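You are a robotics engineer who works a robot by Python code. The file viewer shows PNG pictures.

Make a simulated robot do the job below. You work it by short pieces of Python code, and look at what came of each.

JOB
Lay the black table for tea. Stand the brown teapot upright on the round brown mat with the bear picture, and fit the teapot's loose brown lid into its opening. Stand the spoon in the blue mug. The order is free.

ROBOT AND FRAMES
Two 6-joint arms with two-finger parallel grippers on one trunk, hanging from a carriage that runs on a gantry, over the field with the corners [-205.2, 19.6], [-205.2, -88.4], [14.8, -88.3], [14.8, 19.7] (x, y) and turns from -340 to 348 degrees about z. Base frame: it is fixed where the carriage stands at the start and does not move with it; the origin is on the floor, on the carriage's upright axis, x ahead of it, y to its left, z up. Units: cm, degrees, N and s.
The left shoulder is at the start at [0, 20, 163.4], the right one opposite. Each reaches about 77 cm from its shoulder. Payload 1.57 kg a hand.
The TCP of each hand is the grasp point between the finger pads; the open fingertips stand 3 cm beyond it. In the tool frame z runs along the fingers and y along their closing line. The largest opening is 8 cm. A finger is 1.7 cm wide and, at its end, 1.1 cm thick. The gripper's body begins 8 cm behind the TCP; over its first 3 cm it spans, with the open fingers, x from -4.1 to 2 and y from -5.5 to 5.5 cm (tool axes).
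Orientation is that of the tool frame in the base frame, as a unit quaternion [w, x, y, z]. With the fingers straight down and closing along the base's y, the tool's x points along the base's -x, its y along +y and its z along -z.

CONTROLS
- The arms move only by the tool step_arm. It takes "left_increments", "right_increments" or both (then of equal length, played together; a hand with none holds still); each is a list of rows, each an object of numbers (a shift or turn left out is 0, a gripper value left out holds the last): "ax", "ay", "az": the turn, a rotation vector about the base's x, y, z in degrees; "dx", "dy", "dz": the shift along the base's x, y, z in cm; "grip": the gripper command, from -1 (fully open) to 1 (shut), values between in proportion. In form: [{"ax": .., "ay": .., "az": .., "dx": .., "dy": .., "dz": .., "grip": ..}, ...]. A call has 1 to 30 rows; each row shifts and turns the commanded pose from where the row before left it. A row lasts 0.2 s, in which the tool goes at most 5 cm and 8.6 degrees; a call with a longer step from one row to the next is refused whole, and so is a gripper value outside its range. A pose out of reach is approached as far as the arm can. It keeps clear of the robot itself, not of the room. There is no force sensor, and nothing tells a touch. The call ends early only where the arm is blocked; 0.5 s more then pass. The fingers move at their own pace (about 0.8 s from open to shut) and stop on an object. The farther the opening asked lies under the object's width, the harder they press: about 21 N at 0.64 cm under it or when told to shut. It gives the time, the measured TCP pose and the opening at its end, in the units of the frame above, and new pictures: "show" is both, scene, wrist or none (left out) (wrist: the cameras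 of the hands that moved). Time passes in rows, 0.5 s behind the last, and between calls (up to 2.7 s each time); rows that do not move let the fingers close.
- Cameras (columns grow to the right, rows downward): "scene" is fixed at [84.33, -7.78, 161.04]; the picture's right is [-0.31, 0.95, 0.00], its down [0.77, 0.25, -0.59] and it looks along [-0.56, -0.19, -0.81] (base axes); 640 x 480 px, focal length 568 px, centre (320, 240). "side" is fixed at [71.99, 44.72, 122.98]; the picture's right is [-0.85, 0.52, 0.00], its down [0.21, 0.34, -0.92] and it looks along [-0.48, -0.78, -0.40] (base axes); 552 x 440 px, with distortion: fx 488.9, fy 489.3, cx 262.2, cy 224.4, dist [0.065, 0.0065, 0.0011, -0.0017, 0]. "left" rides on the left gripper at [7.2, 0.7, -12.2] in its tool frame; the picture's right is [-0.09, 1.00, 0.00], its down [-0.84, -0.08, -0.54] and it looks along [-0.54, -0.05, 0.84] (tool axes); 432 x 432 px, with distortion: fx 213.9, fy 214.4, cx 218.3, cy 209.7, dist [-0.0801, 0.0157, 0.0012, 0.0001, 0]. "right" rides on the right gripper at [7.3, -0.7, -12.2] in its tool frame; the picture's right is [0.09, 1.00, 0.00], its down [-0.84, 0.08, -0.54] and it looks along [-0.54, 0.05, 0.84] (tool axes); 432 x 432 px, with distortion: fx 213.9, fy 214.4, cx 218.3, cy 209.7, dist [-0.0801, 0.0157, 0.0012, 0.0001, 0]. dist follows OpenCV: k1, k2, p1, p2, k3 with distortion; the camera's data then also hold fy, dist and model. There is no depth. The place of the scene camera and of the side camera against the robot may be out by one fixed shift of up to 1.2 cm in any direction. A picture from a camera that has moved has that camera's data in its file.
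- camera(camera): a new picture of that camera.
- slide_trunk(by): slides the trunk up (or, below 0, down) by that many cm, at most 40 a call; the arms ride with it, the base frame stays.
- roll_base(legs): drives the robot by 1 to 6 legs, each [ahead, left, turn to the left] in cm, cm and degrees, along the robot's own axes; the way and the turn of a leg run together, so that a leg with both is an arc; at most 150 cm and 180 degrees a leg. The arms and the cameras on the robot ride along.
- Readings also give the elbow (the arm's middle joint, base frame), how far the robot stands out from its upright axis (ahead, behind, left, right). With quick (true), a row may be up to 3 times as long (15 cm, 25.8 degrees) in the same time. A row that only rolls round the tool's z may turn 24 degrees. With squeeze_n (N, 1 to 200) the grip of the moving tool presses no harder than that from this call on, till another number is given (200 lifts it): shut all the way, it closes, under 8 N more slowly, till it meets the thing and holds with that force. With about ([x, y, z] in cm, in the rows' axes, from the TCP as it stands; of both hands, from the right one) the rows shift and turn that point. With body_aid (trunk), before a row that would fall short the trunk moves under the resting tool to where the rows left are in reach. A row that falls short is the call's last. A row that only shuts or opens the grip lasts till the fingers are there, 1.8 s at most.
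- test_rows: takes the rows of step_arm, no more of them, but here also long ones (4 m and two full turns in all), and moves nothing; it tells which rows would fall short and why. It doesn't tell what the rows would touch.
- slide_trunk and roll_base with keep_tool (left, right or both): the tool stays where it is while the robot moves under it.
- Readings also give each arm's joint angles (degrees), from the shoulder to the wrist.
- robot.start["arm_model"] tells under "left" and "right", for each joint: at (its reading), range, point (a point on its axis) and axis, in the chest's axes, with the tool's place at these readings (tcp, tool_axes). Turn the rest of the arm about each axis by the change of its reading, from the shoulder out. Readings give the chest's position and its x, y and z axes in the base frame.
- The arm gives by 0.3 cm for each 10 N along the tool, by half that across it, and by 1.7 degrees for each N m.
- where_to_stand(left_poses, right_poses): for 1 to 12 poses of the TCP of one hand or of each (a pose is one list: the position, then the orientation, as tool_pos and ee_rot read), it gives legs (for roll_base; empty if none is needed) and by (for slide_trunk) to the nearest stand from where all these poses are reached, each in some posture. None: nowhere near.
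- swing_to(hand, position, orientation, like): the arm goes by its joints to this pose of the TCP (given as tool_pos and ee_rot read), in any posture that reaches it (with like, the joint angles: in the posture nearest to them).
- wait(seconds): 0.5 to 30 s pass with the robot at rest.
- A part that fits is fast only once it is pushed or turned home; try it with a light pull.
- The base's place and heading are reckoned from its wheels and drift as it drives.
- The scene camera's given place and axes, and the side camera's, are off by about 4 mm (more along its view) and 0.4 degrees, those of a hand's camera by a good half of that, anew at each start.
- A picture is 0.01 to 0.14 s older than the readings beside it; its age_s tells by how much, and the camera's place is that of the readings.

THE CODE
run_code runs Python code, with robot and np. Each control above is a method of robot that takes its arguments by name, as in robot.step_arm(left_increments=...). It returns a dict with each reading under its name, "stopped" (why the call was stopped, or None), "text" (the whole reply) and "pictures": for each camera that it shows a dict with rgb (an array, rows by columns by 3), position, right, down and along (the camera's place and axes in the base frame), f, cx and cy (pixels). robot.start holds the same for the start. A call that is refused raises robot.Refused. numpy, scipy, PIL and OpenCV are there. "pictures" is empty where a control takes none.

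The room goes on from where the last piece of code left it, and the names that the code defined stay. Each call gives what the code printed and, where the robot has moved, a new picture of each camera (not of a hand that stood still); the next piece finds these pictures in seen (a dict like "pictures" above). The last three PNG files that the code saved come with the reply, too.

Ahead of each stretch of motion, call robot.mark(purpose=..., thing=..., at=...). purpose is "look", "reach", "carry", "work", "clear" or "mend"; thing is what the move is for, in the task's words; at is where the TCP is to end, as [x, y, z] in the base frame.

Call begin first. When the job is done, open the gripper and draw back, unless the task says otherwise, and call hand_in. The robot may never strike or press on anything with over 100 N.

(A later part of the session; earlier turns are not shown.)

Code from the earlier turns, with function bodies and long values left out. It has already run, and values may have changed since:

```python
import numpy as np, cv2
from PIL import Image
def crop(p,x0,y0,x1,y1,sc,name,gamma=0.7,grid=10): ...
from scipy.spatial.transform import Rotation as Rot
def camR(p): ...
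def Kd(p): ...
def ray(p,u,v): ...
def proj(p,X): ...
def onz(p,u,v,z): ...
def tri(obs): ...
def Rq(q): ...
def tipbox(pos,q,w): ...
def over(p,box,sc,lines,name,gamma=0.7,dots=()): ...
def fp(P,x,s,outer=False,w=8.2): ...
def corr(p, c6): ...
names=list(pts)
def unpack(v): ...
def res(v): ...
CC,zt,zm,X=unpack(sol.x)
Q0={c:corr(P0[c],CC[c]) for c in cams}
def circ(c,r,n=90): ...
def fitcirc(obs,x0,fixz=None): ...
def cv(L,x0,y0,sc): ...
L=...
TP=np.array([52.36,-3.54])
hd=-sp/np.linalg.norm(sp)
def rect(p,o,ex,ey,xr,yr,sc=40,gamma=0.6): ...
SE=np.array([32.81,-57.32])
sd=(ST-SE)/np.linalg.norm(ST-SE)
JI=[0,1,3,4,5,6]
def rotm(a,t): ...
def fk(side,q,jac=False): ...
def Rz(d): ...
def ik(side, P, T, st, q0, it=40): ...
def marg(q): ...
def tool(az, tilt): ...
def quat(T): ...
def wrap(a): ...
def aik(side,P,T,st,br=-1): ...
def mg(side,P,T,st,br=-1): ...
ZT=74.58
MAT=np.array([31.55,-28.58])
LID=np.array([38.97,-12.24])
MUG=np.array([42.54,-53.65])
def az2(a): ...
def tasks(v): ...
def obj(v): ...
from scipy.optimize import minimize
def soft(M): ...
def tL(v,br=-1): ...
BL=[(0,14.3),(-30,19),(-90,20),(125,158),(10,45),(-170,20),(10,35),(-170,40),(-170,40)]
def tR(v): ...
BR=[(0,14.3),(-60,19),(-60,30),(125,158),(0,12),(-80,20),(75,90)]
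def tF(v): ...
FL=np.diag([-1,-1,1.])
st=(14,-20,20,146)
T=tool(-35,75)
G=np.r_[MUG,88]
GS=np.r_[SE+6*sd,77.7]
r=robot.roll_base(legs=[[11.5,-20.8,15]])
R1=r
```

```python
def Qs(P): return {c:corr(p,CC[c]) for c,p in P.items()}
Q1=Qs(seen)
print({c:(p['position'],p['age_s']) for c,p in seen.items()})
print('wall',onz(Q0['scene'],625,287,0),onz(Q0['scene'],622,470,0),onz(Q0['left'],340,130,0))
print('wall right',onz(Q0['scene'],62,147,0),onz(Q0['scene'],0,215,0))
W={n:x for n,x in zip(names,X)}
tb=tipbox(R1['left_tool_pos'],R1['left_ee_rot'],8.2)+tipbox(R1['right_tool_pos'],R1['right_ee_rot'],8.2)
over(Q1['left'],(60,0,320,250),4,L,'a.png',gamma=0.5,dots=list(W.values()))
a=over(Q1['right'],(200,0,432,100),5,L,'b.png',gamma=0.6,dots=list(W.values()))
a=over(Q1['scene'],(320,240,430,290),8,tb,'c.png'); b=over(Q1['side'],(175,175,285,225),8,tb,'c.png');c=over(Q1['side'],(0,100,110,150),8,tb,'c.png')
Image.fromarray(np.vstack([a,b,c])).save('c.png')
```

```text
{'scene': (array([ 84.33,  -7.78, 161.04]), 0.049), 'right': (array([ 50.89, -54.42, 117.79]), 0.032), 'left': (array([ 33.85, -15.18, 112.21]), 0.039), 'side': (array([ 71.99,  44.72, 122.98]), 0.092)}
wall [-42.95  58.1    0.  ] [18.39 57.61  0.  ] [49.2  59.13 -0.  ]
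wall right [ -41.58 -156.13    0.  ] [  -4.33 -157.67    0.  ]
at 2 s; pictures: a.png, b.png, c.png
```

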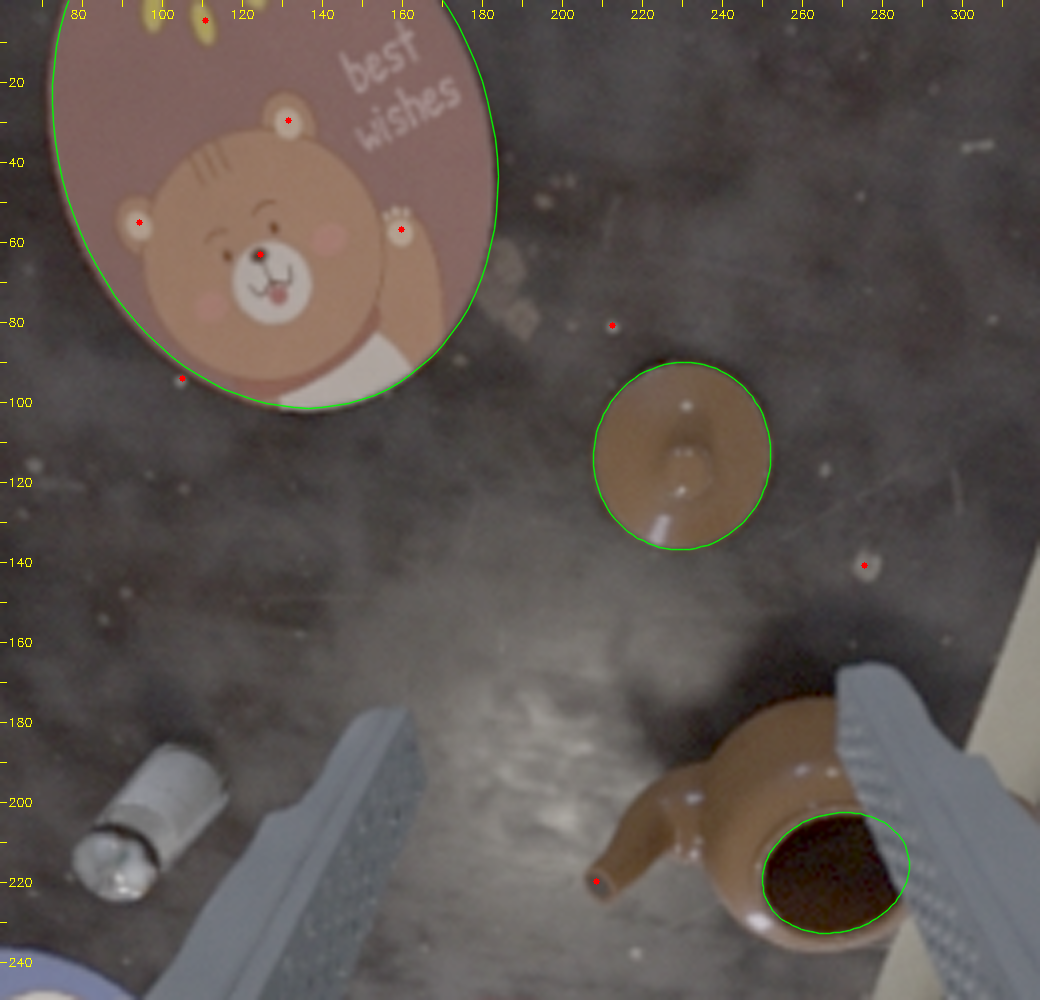

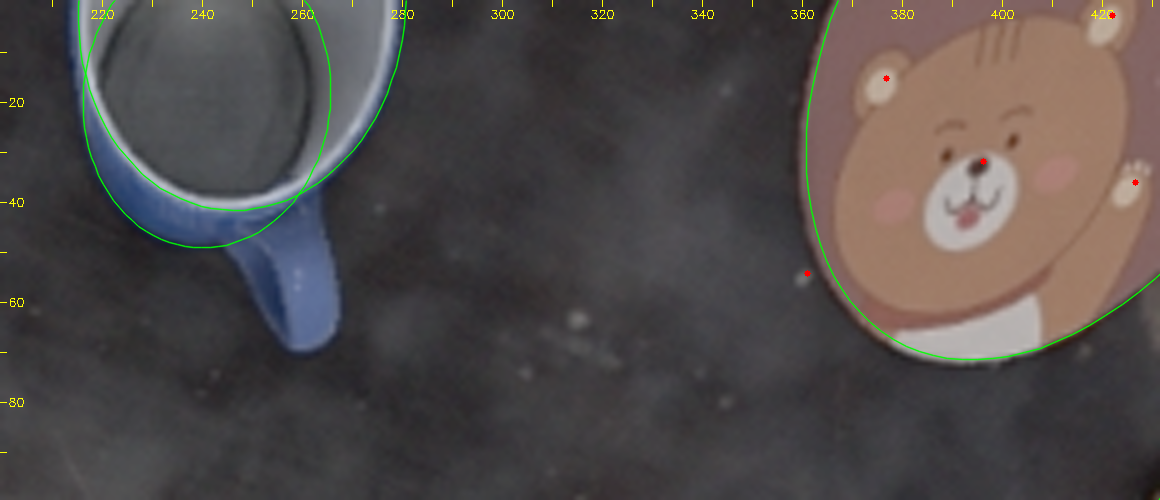

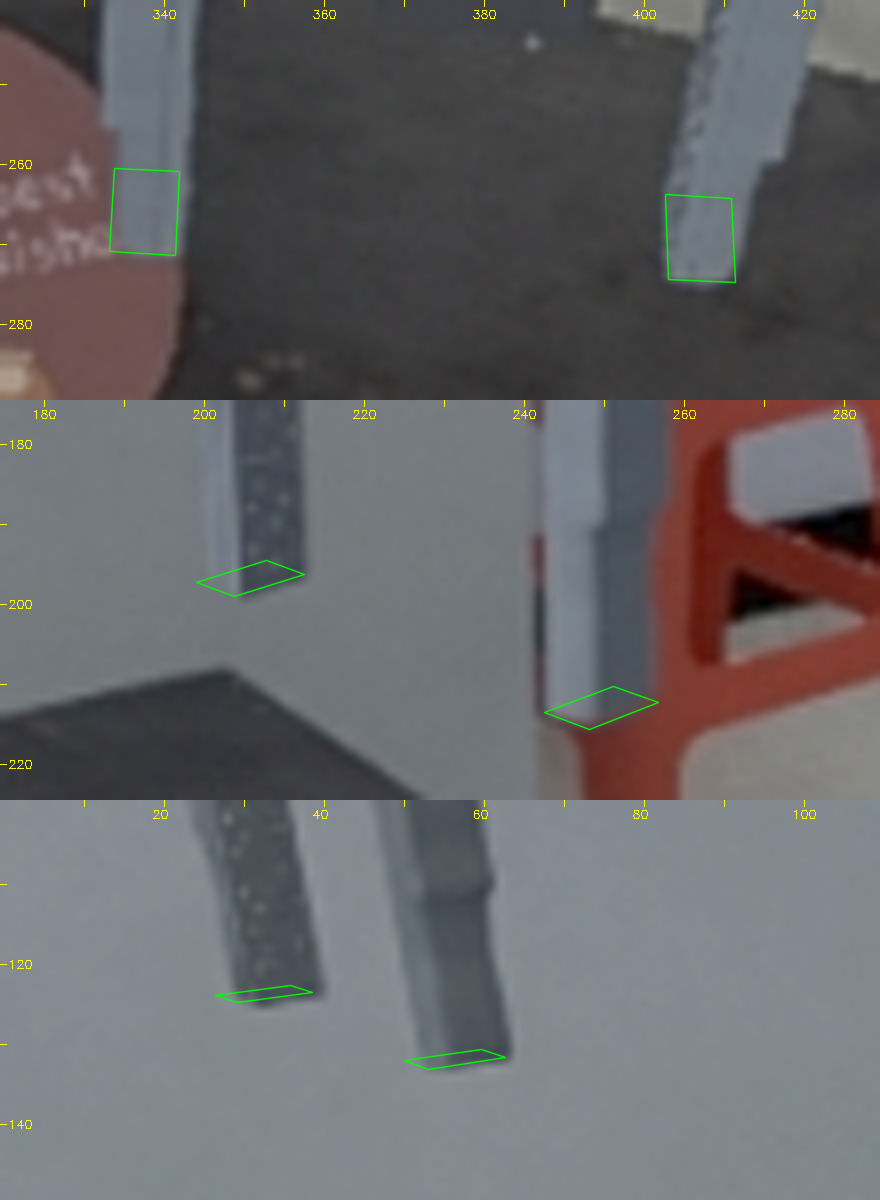

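```python
from scipy.spatial.transform import Slerp
from scipy.interpolate import CubicSpline, PchipInterpolator
def stand(r):
    c=r['chest position'];a=r['chest axes'][0]; return (c[0],c[1],np.degrees(np.arctan2(a[1],a[0])),c[2])
def pose(r,s): return np.array(r[s+'_tool_pos'],float),Rq(r[s+'_ee_rot'])
def joints(r,s): return np.array(r[s+'_joint angles'])[JI]
def fkw(side,q,st):
    P,T=fk(side,q);B=Rz(st[2]);return B@P+[st[0],st[1],st[3]],B@T
def torows(poses,grips=None):
    rows=[]
    for i in range(1,len(poses)):
        d=poses[i][0]-poses[i-1][0]; a=np.degrees(Rot.from_matrix(poses[i][1]@poses[i-1][1].T).as_rotvec())
        row=dict(dx=float(d[0]),dy=float(d[1]),dz=float(d[2]),ax=float(a[0]),ay=float(a[1]),az=float(a[2]))
        if grips is not None and grips[i-1] is not None: row['grip']=float(grips[i-1])
        rows.append(row)
    return rows
def rowmax(rows): return max(np.linalg.norm([r['dx'],r['dy'],r['dz']]) for r in rows),max(np.linalg.norm([r['ax'],r['ay'],r['az']]) for r in rows)
def ease(n,a=0.25):
    # trapezoid speed profile
    t=(np.arange(n)+.5)/n; v=np.minimum(1,np.minimum(t,1-t)/a+0.1); return np.r_[0,np.cumsum(v)/v.sum()]
def g_of(w): return 1-2*w/8.
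def jpath(side,qf,st,p0,p1,n):
    # poses along joint path qf(u), timed by tool travel, ends matched to p0,p1
    U=np.linspace(0,1,201);Pp=[fkw(side,qf(u),st) for u in U]
    ds=[max(np.linalg.norm(b[0]-a[0])/5,np.degrees(Rot.from_matrix(b[1]@a[1].T).magnitude())/8.6) for a,b in zip(Pp,Pp[1:])]
    s=np.r_[0,np.cumsum(ds)]; us=np.interp(ease(n,0.15)*s[-1],s,U)
    e0=p0[0]-Pp[0][0];e1=p1[0]-Pp[-1][0];r0=Rot.from_matrix(p0[1]@Pp[0][1].T).as_rotvec();r1=Rot.from_matrix(p1[1]@Pp[-1][1].T).as_rotvec()
    out=[]
    for u in us:
        P,T=fkw(side,qf(u),st); out.append((P+(1-u)*e0+u*e1,Rot.from_rotvec((1-u)*r0+u*r1).as_matrix()@T))
    return out,us,s[-1]
st=stand(R1);print(st)
HS=146.0;HT=130.0
TT=tool(-77.9,35);GT=np.r_[TP+7.6*hd,ZT+5.8]
pL=(GT-7*TT[:,2]+[0,0,1.5]+[0,0,st[3]-HT],TT); qL1,e=aik('left',*pL,st,1);print(qL1,e)
TS=tool(-57.3,22); pR=(np.r_[SE+6*sd,ZT]+[0,0,6]-3*TS[:,2]+[*(0.8*sd),0]+[0,0,st[3]-HS],TS); qR1,e=aik('right',*pR,st);print(qR1,e)
qL0=joints(R1,'left');qR0=joints(R1,'right')
n=20
PL,us,sl=jpath('left',lambda u:qL0+(qL1-qL0)*u,st,pose(R1,'left'),pL,n)
PR,_,sr=jpath('right',lambda u:qR0+(qR1-qR0)*u,st,pose(R1,'right'),pR,n)
print(sl,sr)
rl=torows(PL,list(np.linspace(-1,g_of(5),n)));rr=torows(PR,list(np.linspace(-1,g_of(3.5),n)));print(rowmax(rl),rowmax(rr))
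for a,b in zip(PL,PR): print(a[0],a[1][:,2],b[0],b[1][:,2])
print(robot.test_rows(left_increments=rl,right_increments=rr)['text'])
```

```text
(13.91, -18.73, np.float64(14.886757512099615), 163.45)
[  12.46   33.57   63.15 -145.19  104.22   81.29] 4.758810865773228
[ 63.15 -29.37  92.1   -5.14 -41.09  12.27] 11.788844252135299
20.98764781071624 8.729125263799393
(np.float64(5.42543155549594), np.float64(10.253187344224248)) (np.float64(2.08650468136839), np.float64(4.267785693783195))
[ 40.92 -14.13 100.01] [-0. -0. -1.] [ 57.91 -51.82 105.75] [-0. -0. -1.]
[ 42.29 -13.75 100.2 ] [ 0.05  0.   -1.  ] [ 57.59 -52.06 105.32] [ 0. -0. -1.]
[ 45.36 -12.88 100.81] [ 0.15  0.01 -0.99] [ 56.85 -52.58 104.39] [ 0.02 -0.01 -1.  ]
[ 50.02 -11.55 102.3 ] [ 0.32  0.02 -0.95] [ 55.6  -53.31 103.03] [ 0.03 -0.02 -1.  ]
[ 54.75 -10.19 104.57] [ 0.48  0.03 -0.88] [ 54.14 -53.98 101.69] [ 0.05 -0.03 -1.  ]
[ 59.08  -8.96 107.49] [ 0.63  0.02 -0.78] [ 52.58 -54.54 100.5 ] [ 0.07 -0.05 -1.  ]
[ 62.86  -7.94 110.93] [ 0.75 -0.   -0.66] [ 50.93 -54.97  99.44] [ 0.08 -0.06 -0.99]
[ 65.99  -7.19 114.73] [ 0.85 -0.04 -0.53] [ 49.21 -55.28  98.54] [ 0.1  -0.08 -0.99]
[ 68.33  -6.75 118.68] [ 0.91 -0.1  -0.39] [ 47.42 -55.47  97.8 ] [ 0.11 -0.1  -0.99]
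[ 69.82  -6.66 122.48] [ 0.95 -0.19 -0.26] [ 45.6  -55.53  97.22] [ 0.12 -0.11 -0.99]
[ 70.4   -6.85 125.8 ] [ 0.94 -0.29 -0.16] [ 43.74 -55.47  96.81] [ 0.14 -0.13 -0.98]
[ 70.11  -7.19 128.27] [ 0.91 -0.41 -0.1 ] [ 41.88 -55.29  96.57] [ 0.15 -0.15 -0.98]
[ 69.    -7.42 129.58] [ 0.84 -0.53 -0.09] [ 40.02 -54.99  96.5 ] [ 0.16 -0.17 -0.97]
[ 67.23  -7.21 129.61] [ 0.76 -0.63 -0.15] [ 38.17 -54.59  96.62] [ 0.17 -0.19 -0.97]
[ 64.96  -6.23 128.52] [ 0.66 -0.71 -0.25] [ 36.37 -54.09  96.91] [ 0.18 -0.21 -0.96]
[ 62.31  -4.37 126.74] [ 0.56 -0.74 -0.38] [ 34.6  -53.51  97.38] [ 0.18 -0.23 -0.96]
[ 59.37  -1.72 124.75] [ 0.45 -0.72 -0.52] [ 32.9  -52.84  98.03] [ 0.19 -0.25 -0.95]
[ 56.18   1.51 122.98] [ 0.33 -0.68 -0.65] [ 31.26 -52.1   98.87] [ 0.2  -0.27 -0.94]
[ 53.     4.77 121.74] [ 0.22 -0.62 -0.75] [ 29.81 -51.37  99.8 ] [ 0.2  -0.3  -0.93]
[ 50.88   6.89 121.22] [ 0.15 -0.58 -0.8 ] [ 28.92 -50.87 100.49] [ 0.2  -0.31 -0.93]
[ 49.93   7.82 121.06] [ 0.12 -0.56 -0.82] [ 28.53 -50.65 100.81] [ 0.2  -0.32 -0.93]
left hand would fall short: row 9 (row 9: the arm is stretched; short by 3.6 cm and 9.0 degrees; another posture of the arm reaches the last pose; with body_aid the robot looks for a place from which the rows are in reach)
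right hand would fall short: row 6, 7, 8, 9, 10, 11, 12, 13, 14, 15, 16, 17, 18, 19, 20 (row 6: joint 3 at its end (1 is at the shoulder); short by 1.0 cm and 2.0 degrees; another posture of the arm reaches the last pose; with body_aid the robot looks for a place from which the rows are in reach)
at 2 s; pictures: scene, side
```

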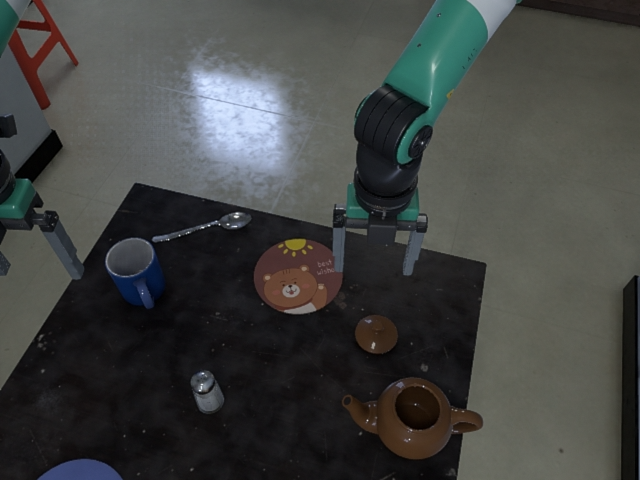

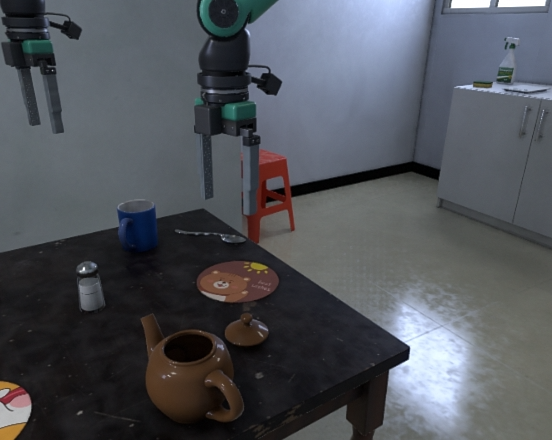

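```python
def seven(q): return [float(q[0]),float(q[1]),0.0,*map(float,q[2:])]
robot.mark(purpose='reach',thing='brown teapot',at=GT.round(1).tolist())
r=robot.swing_to(hand='left',position=pL[0].tolist(),orientation=quat(pL[1]),like=seven(qL1)); print(r['stopped'],r['time_s'],r['left_tool_pos'],r['left_joint angles'],r['chest position'])
robot.mark(purpose='reach',thing='spoon',at=GS.round(1).tolist())
r=robot.swing_to(hand='right',position=pR[0].tolist(),orientation=quat(pR[1]),like=seven(qR1)); print(r['text'])
ok=np.linalg.norm(np.array(r['right_tool_pos'])-pR[0])<1 and np.linalg.norm(np.array(r['left_tool_pos'])-pL[0])<2 and abs(r['chest position'][2]-163.45)<0.6
if ok:
    r=robot.slide_trunk(by=HS-r['chest position'][2]); print(r['text'])
R2=r
```

```text
None 5.6 [49.98, 7.8, 121.06] [12.6, 33.3, 0.0, 63.7, -145.2, 104.3, 81.3] [13.95, -18.77, 163.48]
time_s: 8.3
left_tool_pos: [50.01, 7.77, 121.07]
left_ee_rot: [0.235, 0.6, 0.741, -0.189]
left_grip_width: 7.99
left_joint angles: [12.5, 33.4, 0.0, 63.8, -145.1, 104.5, 81.4]
left_elbow: [26.11, 9.28, 139.97]
right_tool_pos: [28.61, -50.6, 100.87]
right_ee_rot: [0.166, 0.471, 0.862, -0.09]
right_grip_width: 8.01
right_joint angles: [62.9, -29.5, 0.0, 92.5, -5.1, -41.5, 12.4]
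right_elbow: [11.23, -29.02, 135.28]
trunk travel left (down, up): [-63.4, 0.2]
robot x, y, heading: [14.1, -19.01, 14.9]
stands out: [47.4, 11.9, 34.4, 37.8]
chest position: [13.95, -18.77, 163.4]
chest axes: [[0.9664, 0.2572, 0.0], [-0.2572, 0.9664, 0.0], [0.0, 0.0, 1.0]]
time_s: 11.2
left_tool_pos: [49.99, 7.78, 103.7]
left_ee_rot: [0.235, 0.6, 0.741, -0.189]
left_grip_width: 7.99
left_joint angles: [12.5, 33.4, 0.0, 63.5, -145.2, 104.2, 81.2]
left_elbow: [26.34, 9.76, 122.74]
right_tool_pos: [28.52, -50.71, 83.46]
right_ee_rot: [0.167, 0.47, 0.862, -0.091]
right_grip_width: 8.01
right_joint angles: [63.2, -29.4, 0.0, 92.1, -5.0, -41.3, 12.0]
right_elbow: [11.19, -29.39, 118.27]
trunk travel left (down, up): [-46.0, 17.6]
robot x, y, heading: [14.1, -19.01, 14.9]
stands out: [47.4, 11.8, 34.4, 37.9]
chest position: [14.09, -18.84, 146.19]
chest axes: [[0.9664, 0.2571, 0.0], [-0.2571, 0.9664, 0.0], [0.0, 0.0, 1.0]]
at 11 s; pictures: scene, right, left, side
```

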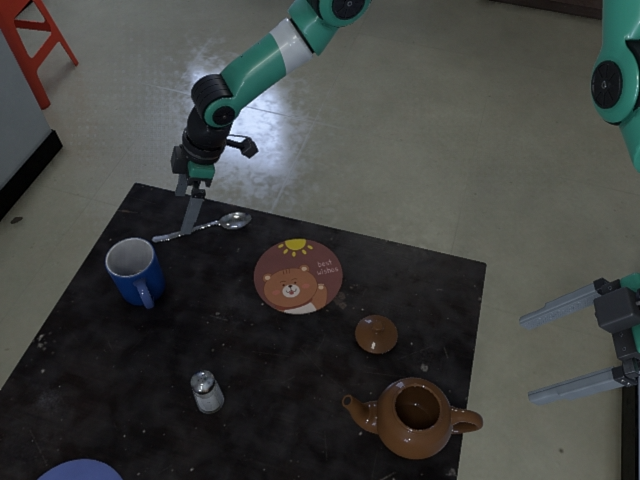

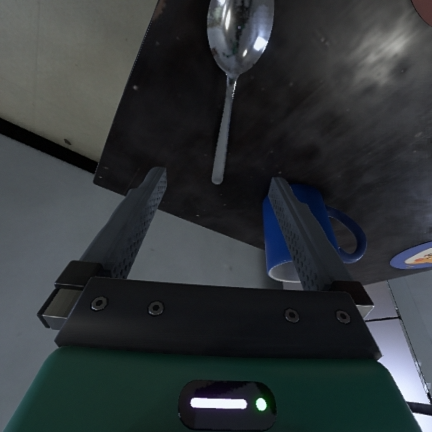

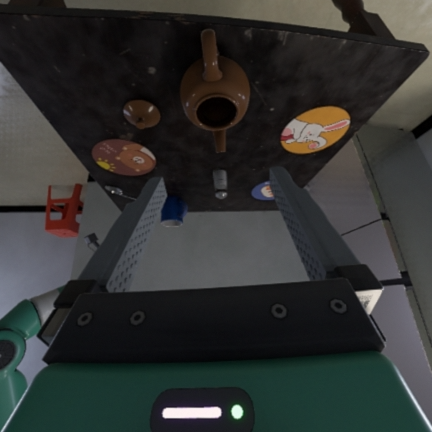

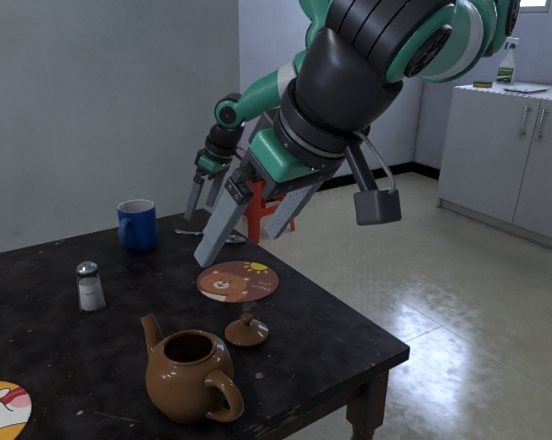

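```python
Q2=Qs(seen)
prof=np.array([[0,.2],[2,.2],[4,.35],[5,.45],[6,.6],[7,.8],[8,.95],[10,1.35],[12,1.6],[13,1.5],[16,1.2],[19,1.4]])
SP=np.c_[SE+prof[:,:1]*sd,ZT+prof[:,1]]
tb=tipbox(R2['right_tool_pos'],R2['right_ee_rot'],8.2)
over(Q2['right'],(80,0,340,290),4,L+[SP]+tb,'a.png',gamma=0.6,dots=list(W.values())+list(SP))
a=over(Q2['scene'],(140,160,260,260),8,[SP]+tb,'b.png')
a=over(Q2['side'],(160,170,270,260),8,[SP]+tb,'c.png')
print(seen['right']['position'],pose(R2,'right')[0]+pose(R2,'right')[1]@[7.3,-.7,-12.2])
```

```text
code4:13: RuntimeWarning: invalid value encountered in cast
  uv=proj(p,L); q=((uv-[x0,y0]+0.5)*sc).astype(np.int32)
[ 21.78 -41.79  92.02] [ 21.79 -41.57  92.05]
at 11 s; pictures: a.png, b.png, c.png
```

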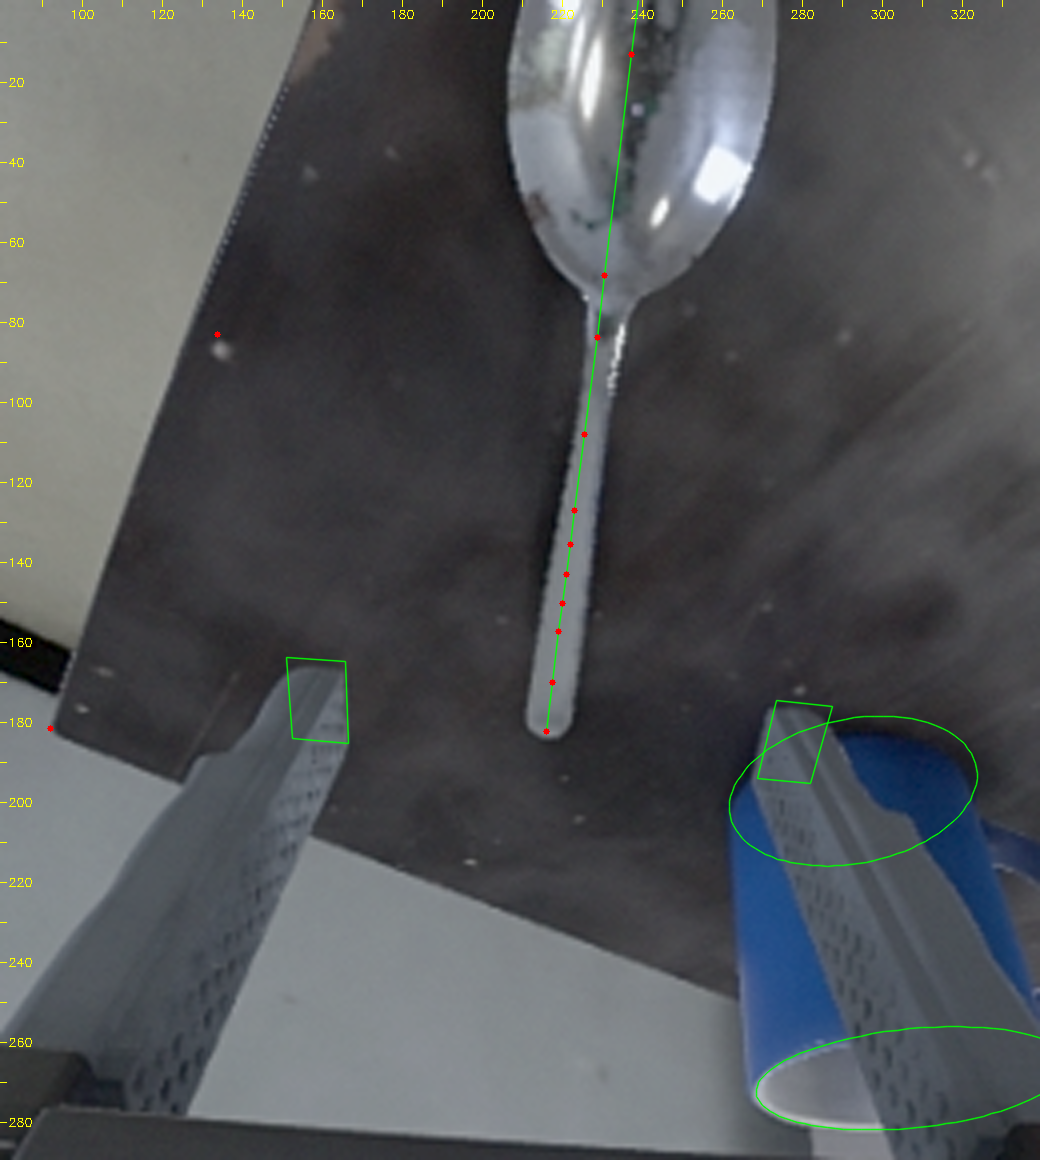

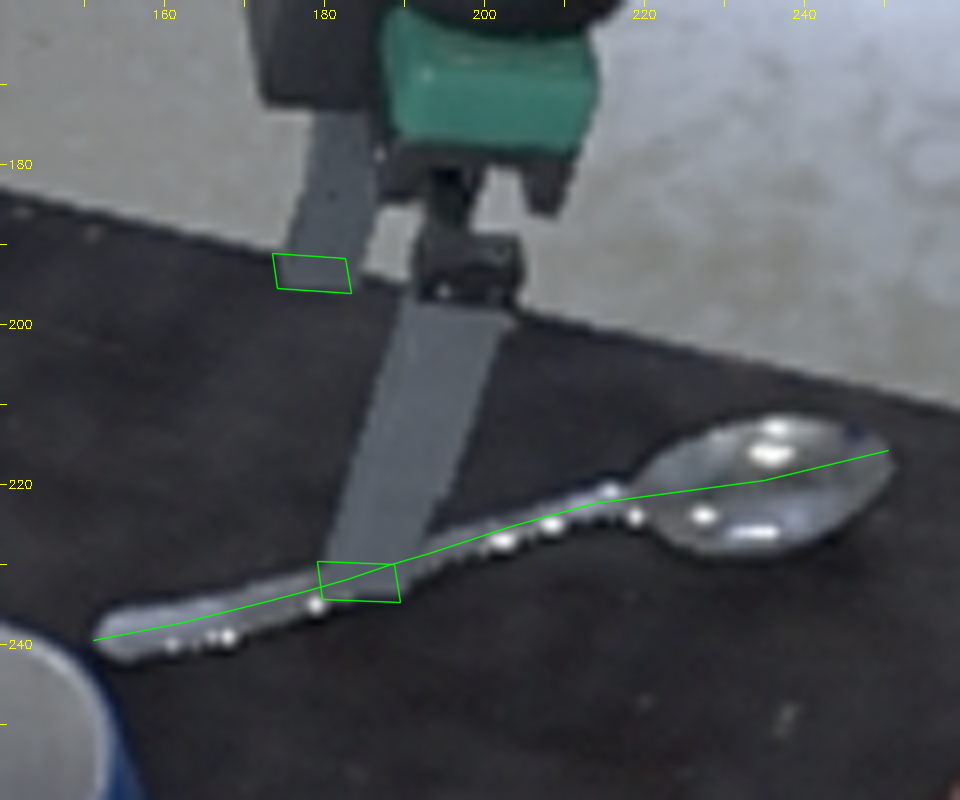

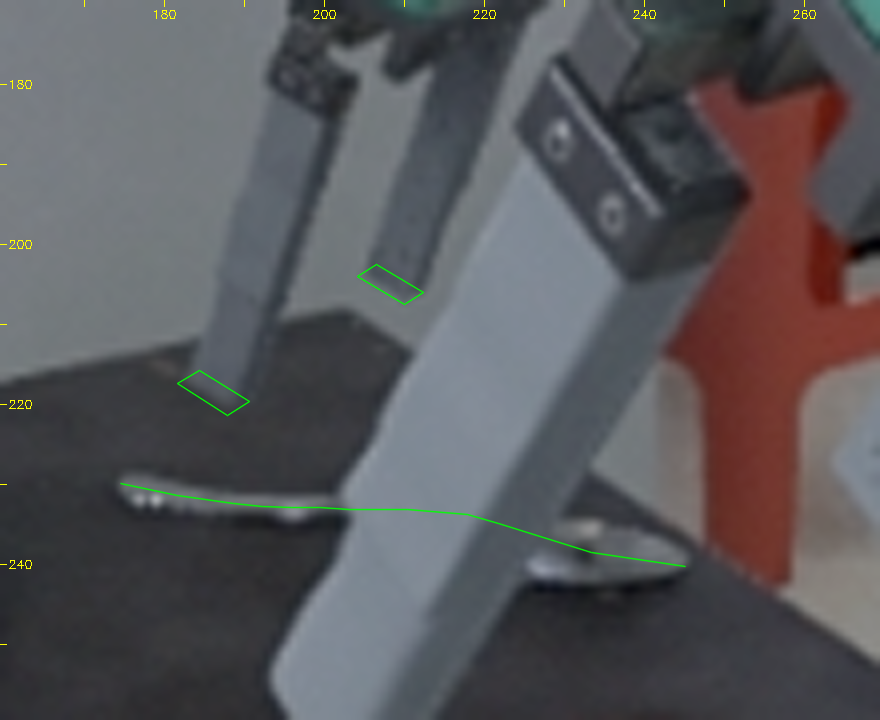

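```python
def cpath(wps,n,a=0.3,ts=None):
    P=np.array([w[0] for w in wps]);Rr=Rot.from_matrix([w[1] for w in wps])
    if ts is None:
        d=[max(np.linalg.norm(P[i+1]-P[i])/5,np.degrees((Rr[i+1]*Rr[i].inv()).magnitude())/8.6,1e-3) for i in range(len(P)-1)]
        ts=np.r_[0,np.cumsum(d)]
    ts=np.array(ts,float)/ts[-1]
    f=PchipInterpolator(ts,P); rv=PchipInterpolator(ts,(Rr*Rr[0].inv()).as_rotvec())
    return [(f(u),Rot.from_rotvec(rv(u)).as_matrix()@wps[0][1]) for u in np.clip(ease(n,a),0,1)]
def check(side,path,st,br):
    for P,T in path:
        q,e=aik(side,P,T,st,br); print(P,q.round(0),round(e,1))
def brief(r,s): print('stopped',r['stopped'],'t',r['time_s'],r[s+'_tool_pos'],r[s+'_ee_rot'],'w',r[s+'_grip_width'],r[s+'_joint angles'],'chest',r['chest position'])
cur={'right':(np.array([28.53,-50.68,83.44]),pR[1]),'left':(np.array([49.98,7.8,103.68]),pL[1])}
TG=tool(-57.3,8); nrm=np.array([sd[1],-sd[0]])
tip=np.r_[SE+5.8*sd+0.1*nrm,ZT+0.18]; pG=(tip-3*TG[:,2],TG)
path=cpath([cur['right'],pG],7); check('right',path,stand(R2),-1)
rows=torows(path,[-0.6,-0.2,0.1,g_of(3),None,None,None])
print(robot.test_rows(right_increments=rows)['text'])
r=robot.step_arm(right_increments=rows,show='both'); brief(r,'right'); print(pG[0]); cur['right']=pG; R3=r
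Q3=Qs(r['pictures']); tb=tipbox(r['right_tool_pos'],r['right_ee_rot'],r['right_grip_width']+.2)
over(Q3['right'],(140,60,300,250),6,[SP]+tb,'a.png',gamma=0.6,dots=list(SP))
a=over(Q3['scene'],(140,180,260,260),8,[SP]+tb,'b.png')
```

```text
[ 28.53 -50.68  83.44] [ 64. -30.  92.  -5. -41.  11.] 11.7
[ 28.59 -50.77  83.08] [ 64. -29.  91.  -4. -41.  11.] 11.4
[ 28.75 -50.97  82.2 ] [ 65. -26.  88.  -3. -43.   9.] 10.6
[ 28.94 -51.23  81.12] [ 66. -23.  84.  -3. -45.   8.] 9.6
[ 29.13 -51.48  80.05] [ 67. -20.  80.  -2. -46.   7.] 8.5
[ 29.32 -51.74  78.97] [ 67. -17.  75.  -1. -47.   6.] 7.3
[ 29.47 -51.95  78.09] [ 67. -14.  71.  -1. -48.   5.] 6.3
[ 29.54 -52.03  77.73] [ 67. -13.  69.  -1. -48.   5.] 5.9
every row is in reach
stopped None t 13.1 [29.69, -51.92, 77.76] [0.062, 0.476, 0.877, -0.035] w 3.04 [66.6, -12.6, 0.0, 68.9, -1.1, -48.3, 6.1] chest [14.09, -18.84, 146.18]
[ 29.54 -52.03  77.73]
at 13 s; pictures: scene, right, side, a.png, b.png
```

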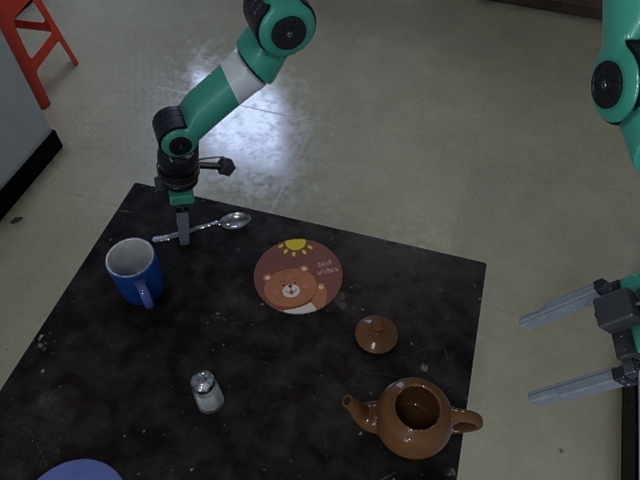

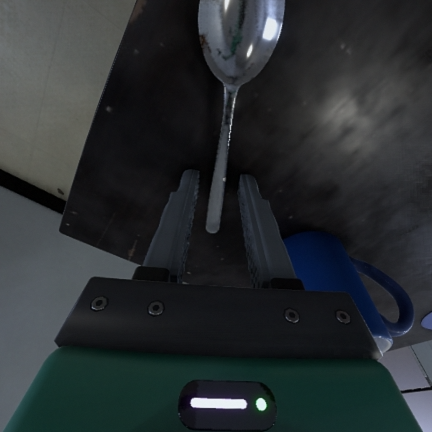

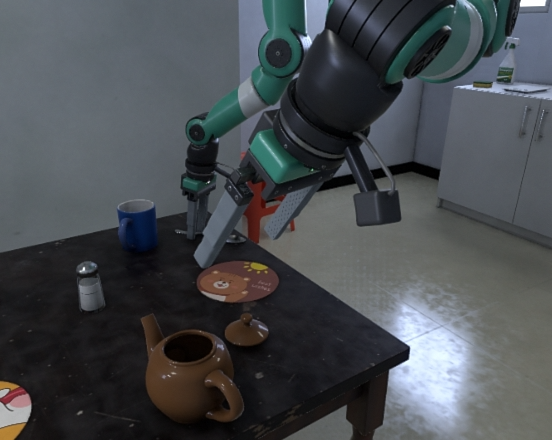

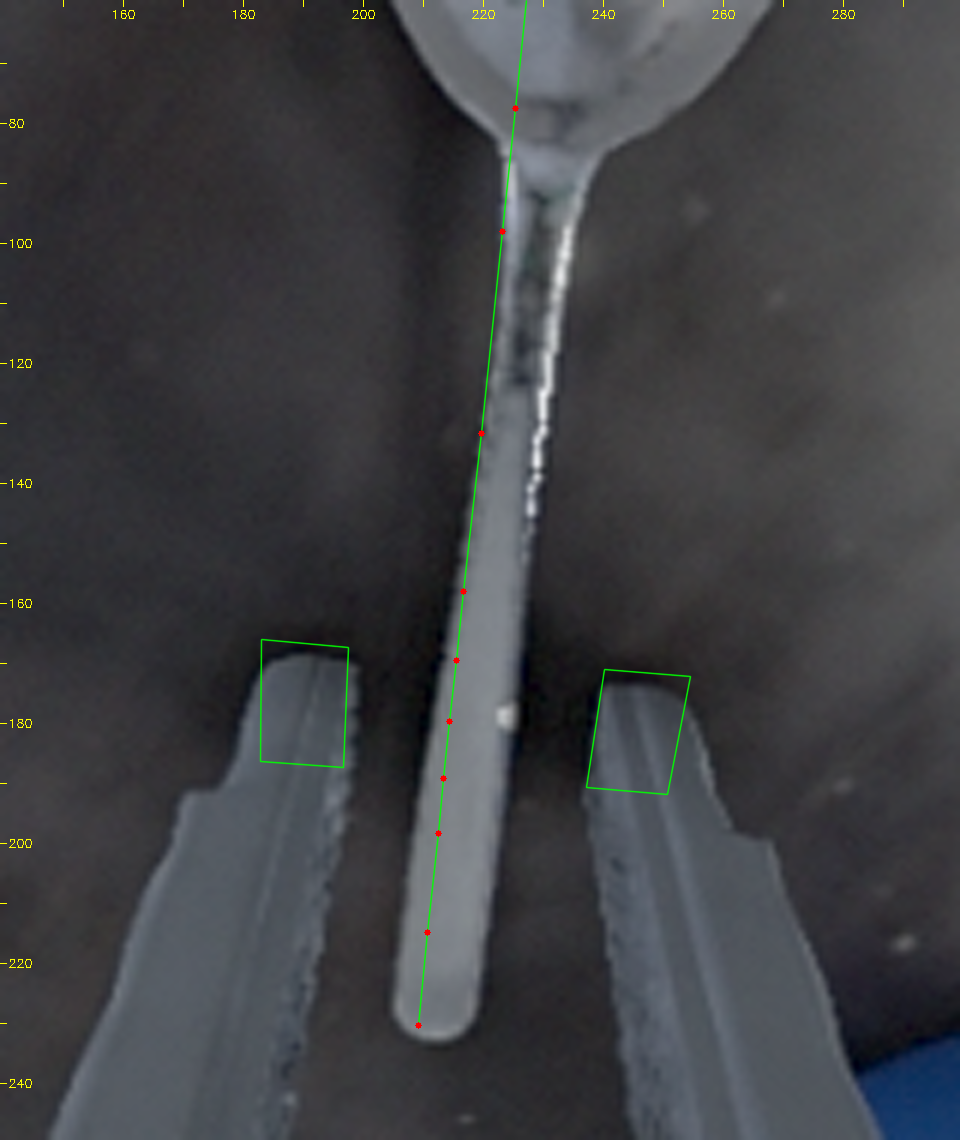

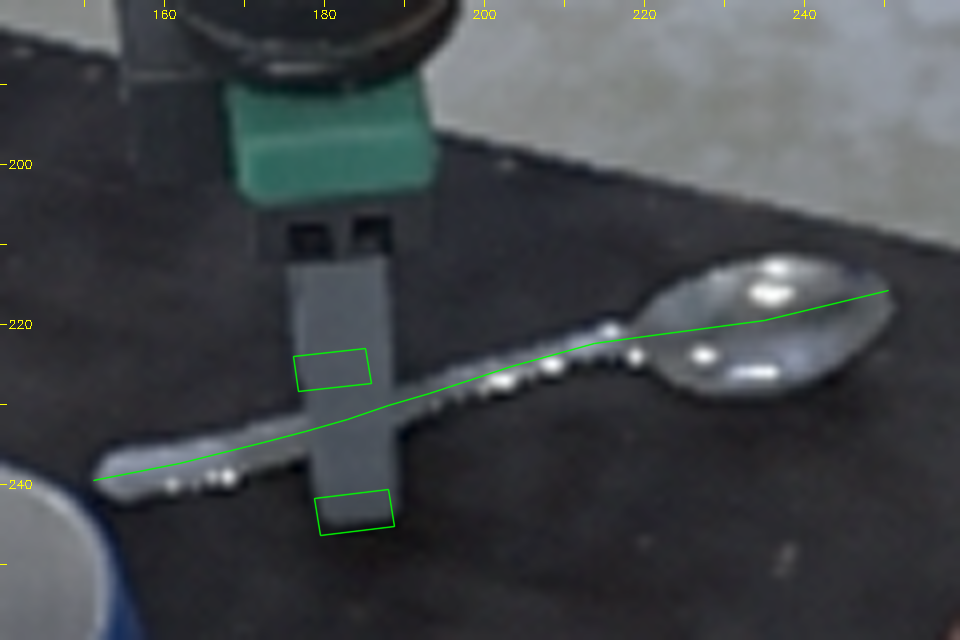

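```python
a=over(Q3['side'],(170,200,250,260),12,[],'a.png'); a=over(Q3['side'],(170,200,250,260),12,[SP]+tb,'b.png')
for t_ in tb: print(t_[:4])
# table spots seen from the two hand-camera places
print(tri([(Q2['right'],134.5,87),(Q0['right'],169.7,28.8)]))
crop(Q3['right'],60,0,432,260,3,'c.png',gamma=0.55);
```

```text
Traceback (most recent call last):
  File "code20", line 2, in <module>
    a=over(Q3['side'],(170,200,250,260),12,[],'a.png'); a=over(Q3['side'],(170,200,250,260),12,[SP]+tb,'b.png')
           ~~^^^^^^^^
KeyError: 'side'
at 13 s; pictures: none, as the robot has not moved
```

```python
Q3=Qs(seen)
a=over(Q3['side'],(170,200,250,260),12,[],'a.png'); a=over(Q3['side'],(170,200,250,260),12,[SP]+tb,'b.png')
for t_ in tb: print(t_[:4])
print(tri([(Q2['right'],134.5,87),(Q0['right'],169.7,28.8)]))
crop(Q3['right'],60,0,432,260,3,'c.png',gamma=0.55);
```

```text
[[ 29.02 -53.87  74.91]
 [ 28.1  -52.46  74.67]
 [ 27.18 -53.06  74.68]
 [ 28.09 -54.47  74.92]]
[[ 31.73 -52.1   74.91]
 [ 30.82 -50.69  74.67]
 [ 31.74 -50.09  74.66]
 [ 32.66 -51.5   74.9 ]]
(array([ 20.88, -52.25,  75.25]), [0.06, 0.06])
at 13 s; pictures: a.png, b.png, c.png
```

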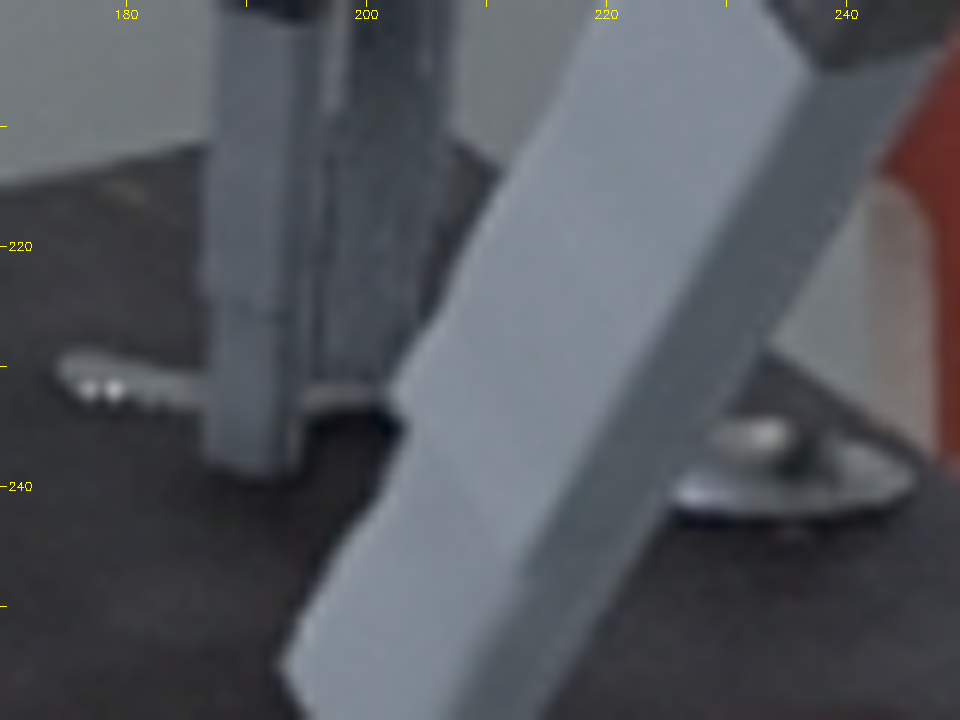

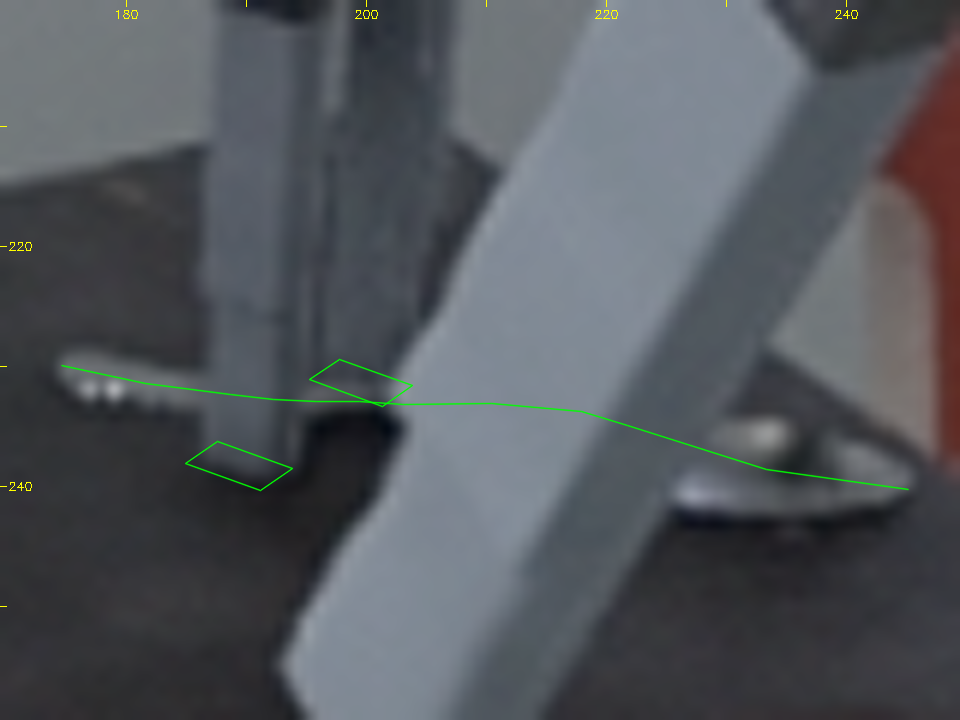

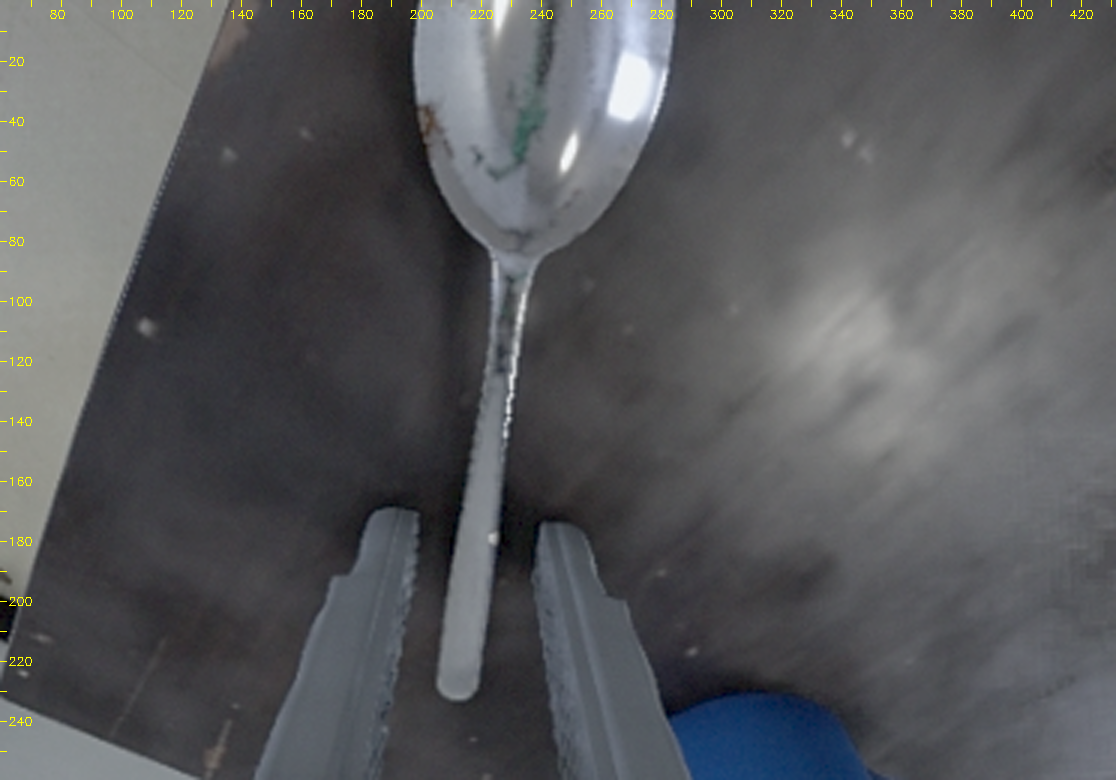

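```python
st=stand(R3)
pG2=(cur['right'][0]+[0,0,-0.12],TG)
SPt=(SP-pG2[0])@TG; SPt[:,1]=0; print(SPt[[0,4,9,11]])
sh=np.array(st[:2])+Rz(st[2])[:2,:2]@[0,-19.96]; azm=np.degrees(np.arctan2(*(MUG-sh)[::-1])); print(sh,azm,np.linalg.norm(MUG-sh))
def byTip(pitch,off,z,az=azm):
    T=tool(az,pitch); return np.r_[MUG+off*az2(az),z]-T@SPt[-1],T
def byWrist(az,d,z,pitch):
    T=tool(az,pitch); return np.r_[sh+d*az2(az),z]+22.5*T[:,2],T
pA=byTip(84,-0.6,86.3)
q0,_=aik('right',*pG2,st,-1)
T1=tool(-56,16); q1,_=aik('right',pG2[0]+[0.3,-0.4,5.0],T1,st,-1)
q2,_=aik('right',*byWrist(-47,10,108.5,42),st,-1)
q3,_=aik('right',*byWrist(-37,5.5,107.5,74),st,1)
q4,_=aik('right',*pA,st,1)
Qw=np.array([q0,q1,q2,q3,q4]);print(Qw)
f=PchipInterpolator([0,.14,.45,.82,1],Qw)
n=18
path,us,sl=jpath('right',f,st,pG2,pA,n);print(sl)
for (P,T),u in zip(path,us):
    s=P+SPt@T.T; dm=np.linalg.norm(s[:,:2]-MUG,axis=1)
    print(P,f(u).round(0),'tip',s[-1],'d',dm[-1].round(1),'end',s[0],dm[0].round(1))
rowsA=torows(path);print(rowmax(rowsA))
pre=[dict(dz=-0.12),dict(grip=1.0)]
print(robot.test_rows(right_increments=pre+rowsA)['text'])
```

```text
[[-5.76  0.    3.67]
 [ 0.12  0.    2.44]
 [ 6.93  0.    0.57]
 [12.89  0.   -0.16]]
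[ 19.22 -38.13] -33.648143378389015 28.01152331761506
[[ 67.47 -12.62  68.34  -0.89 -47.76   5.28]
 [ 66.94 -22.42  88.27  -1.43 -49.89   4.73]
 [ 61.9  -28.95 103.3   -0.   -32.35   0.  ]
 [ 51.9  -35.62 103.04   0.     6.58  -0.  ]
 [ 48.55 -27.03  81.99  -0.    29.03  -0.  ]]
9.459287050701324
[ 29.54 -52.03  77.61] [ 67. -13.  68.  -1. -48.   5.] tip [ 22.63 -41.28  75.98] d 23.4 end [ 32.9  -57.26  74.78] 10.3
[ 29.49 -52.04  78.46] [ 67. -15.  72.  -1. -49.   5.] tip [ 22.59 -41.33  76.54] d 23.4 end [ 32.9  -57.32  75.77] 10.3
[ 29.54 -52.16  80.41] [ 67. -19.  81.  -1. -50.   5.] tip [ 22.62 -41.6   77.81] d 23.3 end [ 33.06 -57.52  78.06] 10.2
[ 30.06 -52.62  83.23] [ 67. -23.  90.  -1. -50.   5.] tip [ 23.09 -42.42  79.58] d 22.5 end [ 33.78 -58.06  81.43] 9.8
[ 31.27 -53.62  85.2 ] [ 66. -25.  95.  -1. -48.   4.] tip [ 24.24 -43.89  80.51] d 20.7 end [ 35.22 -59.05  83.96] 9.1
[ 32.59 -54.62  86.94] [ 65. -26.  98.  -1. -45.   2.] tip [ 25.54 -45.45  81.26] d 18.9 end [ 36.75 -60.    86.28] 8.6
[ 33.9  -55.51  88.63] [ 64. -27. 100.  -0. -42.   1.] tip [ 26.92 -46.95  81.99] d 17.0 end [ 38.23 -60.79  88.54] 8.3
[ 35.14 -56.2   90.25] [ 63. -28. 102.  -0. -38.   1.] tip [ 28.3  -48.31  82.7 ] d 15.2 end [ 39.62 -61.34  90.74] 8.2
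[ 36.21 -56.48  91.65] [ 62. -29. 103.  -0. -33.   0.] tip [ 29.58 -49.31  83.25] d 13.7 end [ 40.8  -61.44  92.71] 8.0
[ 36.95 -56.1   92.67] [ 60. -30. 103.   0. -27.  -0.] tip [ 30.61 -49.67  83.49] d 12.6 end [ 41.62 -60.82  94.29] 7.2
[ 37.66 -55.67  93.85] [ 58. -32. 103.   0. -20.  -0.] tip [ 31.69 -49.99  83.94] d 11.4 end [ 42.36 -60.14  96.01] 6.5
[ 38.36 -55.27  95.18] [ 57. -33. 103.   0. -14.  -0.] tip [ 32.86 -50.35  84.62] d 10.2 end [ 43.03 -59.46  97.89] 5.8
[ 39.04 -54.94  96.67] [ 55. -34. 103.   0.  -8.  -0.] tip [ 34.13 -50.77  85.52] d 8.9 end [ 43.64 -58.83  99.9 ] 5.3
[ 39.73 -54.68  98.3 ] [ 54. -35. 103.   0.  -2.  -0.] tip [ 35.48 -51.24  86.63] d 7.5 end [ 44.18 -58.27 102.04] 4.9
[ 40.42 -54.51 100.05] [ 53. -36. 103.   0.   3.  -0.] tip [ 36.91 -51.8   87.95] d 5.9 end [ 44.67 -57.8  104.27] 4.7
[ 41.12 -54.43 101.83] [ 52. -36. 103.   0.   8.  -0.] tip [ 38.43 -52.43  89.38] d 4.3 end [ 45.12 -57.41 106.5 ] 4.6
[ 42.1  -54.27 101.62] [ 50. -33.  96.   0.  17.  -0.] tip [ 40.24 -52.96  88.94] d 2.4 end [ 45.84 -56.91 106.7 ] 4.6
[ 42.9  -54.17  99.84] [ 49. -29.  87.   0.  25.  -0.] tip [ 41.43 -53.18  87.07] d 1.2 end [ 46.51 -56.61 105.1 ] 5.0
[ 43.3  -54.15  99.1 ] [ 49. -27.  82.  -0.  29.  -0.] tip [ 42.04 -53.32  86.3 ] d 0.6 end [ 46.84 -56.51 104.45] 5.2
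(np.float64(2.9094657512563282), np.float64(5.123172224521505))
every row is in reach
at 13 s; pictures: scene, side
```

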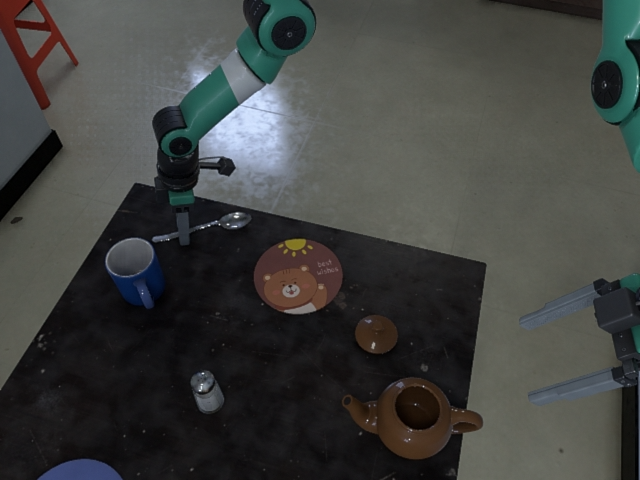

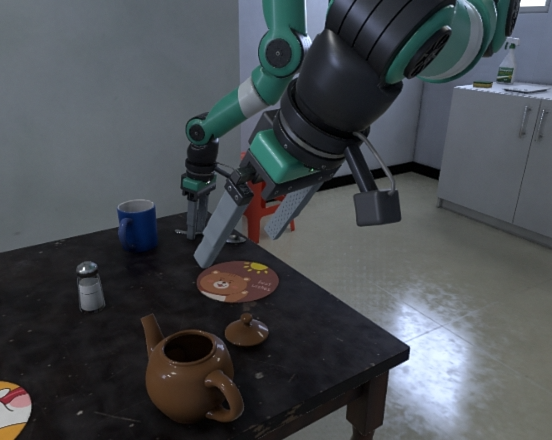

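```python
q2,_=aik('right',*byWrist(-47,9.5,108,42),st,-1)
q3,_=aik('right',*byWrist(-37,4.5,105,73),st,1)
pA=byTip(84,-0.6,86.6); q4,_=aik('right',*pA,st,1)
Qw=np.array([q0,q1,q2,q3,q4]); f=PchipInterpolator([0,.14,.45,.84,1],Qw)
n=16
path,us,sl=jpath('right',f,st,pG2,pA,n)
tips=np.array([P+T@SPt[-1] for P,T in path]); dm=np.linalg.norm(tips[:,:2]-MUG,axis=1); print(np.c_[dm,tips[:,2]][8:].T)
rowsA=torows(path)
t=robot.test_rows(right_increments=pre+rowsA)['text'];print(t)
assert 'every row' in t and tips[dm<6.5,2].min()>85.5
r=robot.step_arm(right_increments=[dict(dz=-0.12,grip=0.45),dict(grip=1.0)],show='wrist'); brief(r,'right'); cur['right']=pG2
crop(r['pictures']['right'],140,60,300,250,5,'a.png',gamma=0.6)
if 0.6<r['right_grip_width']<1.4:
    pF=byTip(74,-2.0,75.5)
    robot.mark(purpose='carry',thing='spoon',at=pF[0].round(1).tolist())
    r=robot.step_arm(right_increments=rowsA); brief(r,'right'); cur['right']=pA; print(pA[0],quat(pA[1]))
R4=r
```

```text
[[12.97 11.54 10.15  8.78  7.45  6.12  3.94  1.62  0.6 ]
 [82.97 83.32 83.82 84.46 85.24 86.13 86.58 86.57 86.6 ]]
every row is in reach
stopped None t 13.8 [29.57, -52.0, 77.81] [0.061, 0.477, 0.876, -0.034] w 0.97 [66.9, -12.6, 0.0, 68.7, -1.0, -48.1, 5.6] chest [14.1, -18.84, 146.19]
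stopped None t 17.5 [43.27, -54.08, 99.23] [0.641, 0.216, 0.711, -0.193] w 0.94 [48.0, -27.3, 0.0, 82.9, 1.2, 28.4, -0.8] chest [14.09, -18.84, 146.18]
[ 43.3  -54.15  99.4 ] [0.6404904661355999, 0.2150913573367117, 0.7113367273189807, -0.1936691280394871]
at 17 s; pictures: scene, right, side, a.png
```

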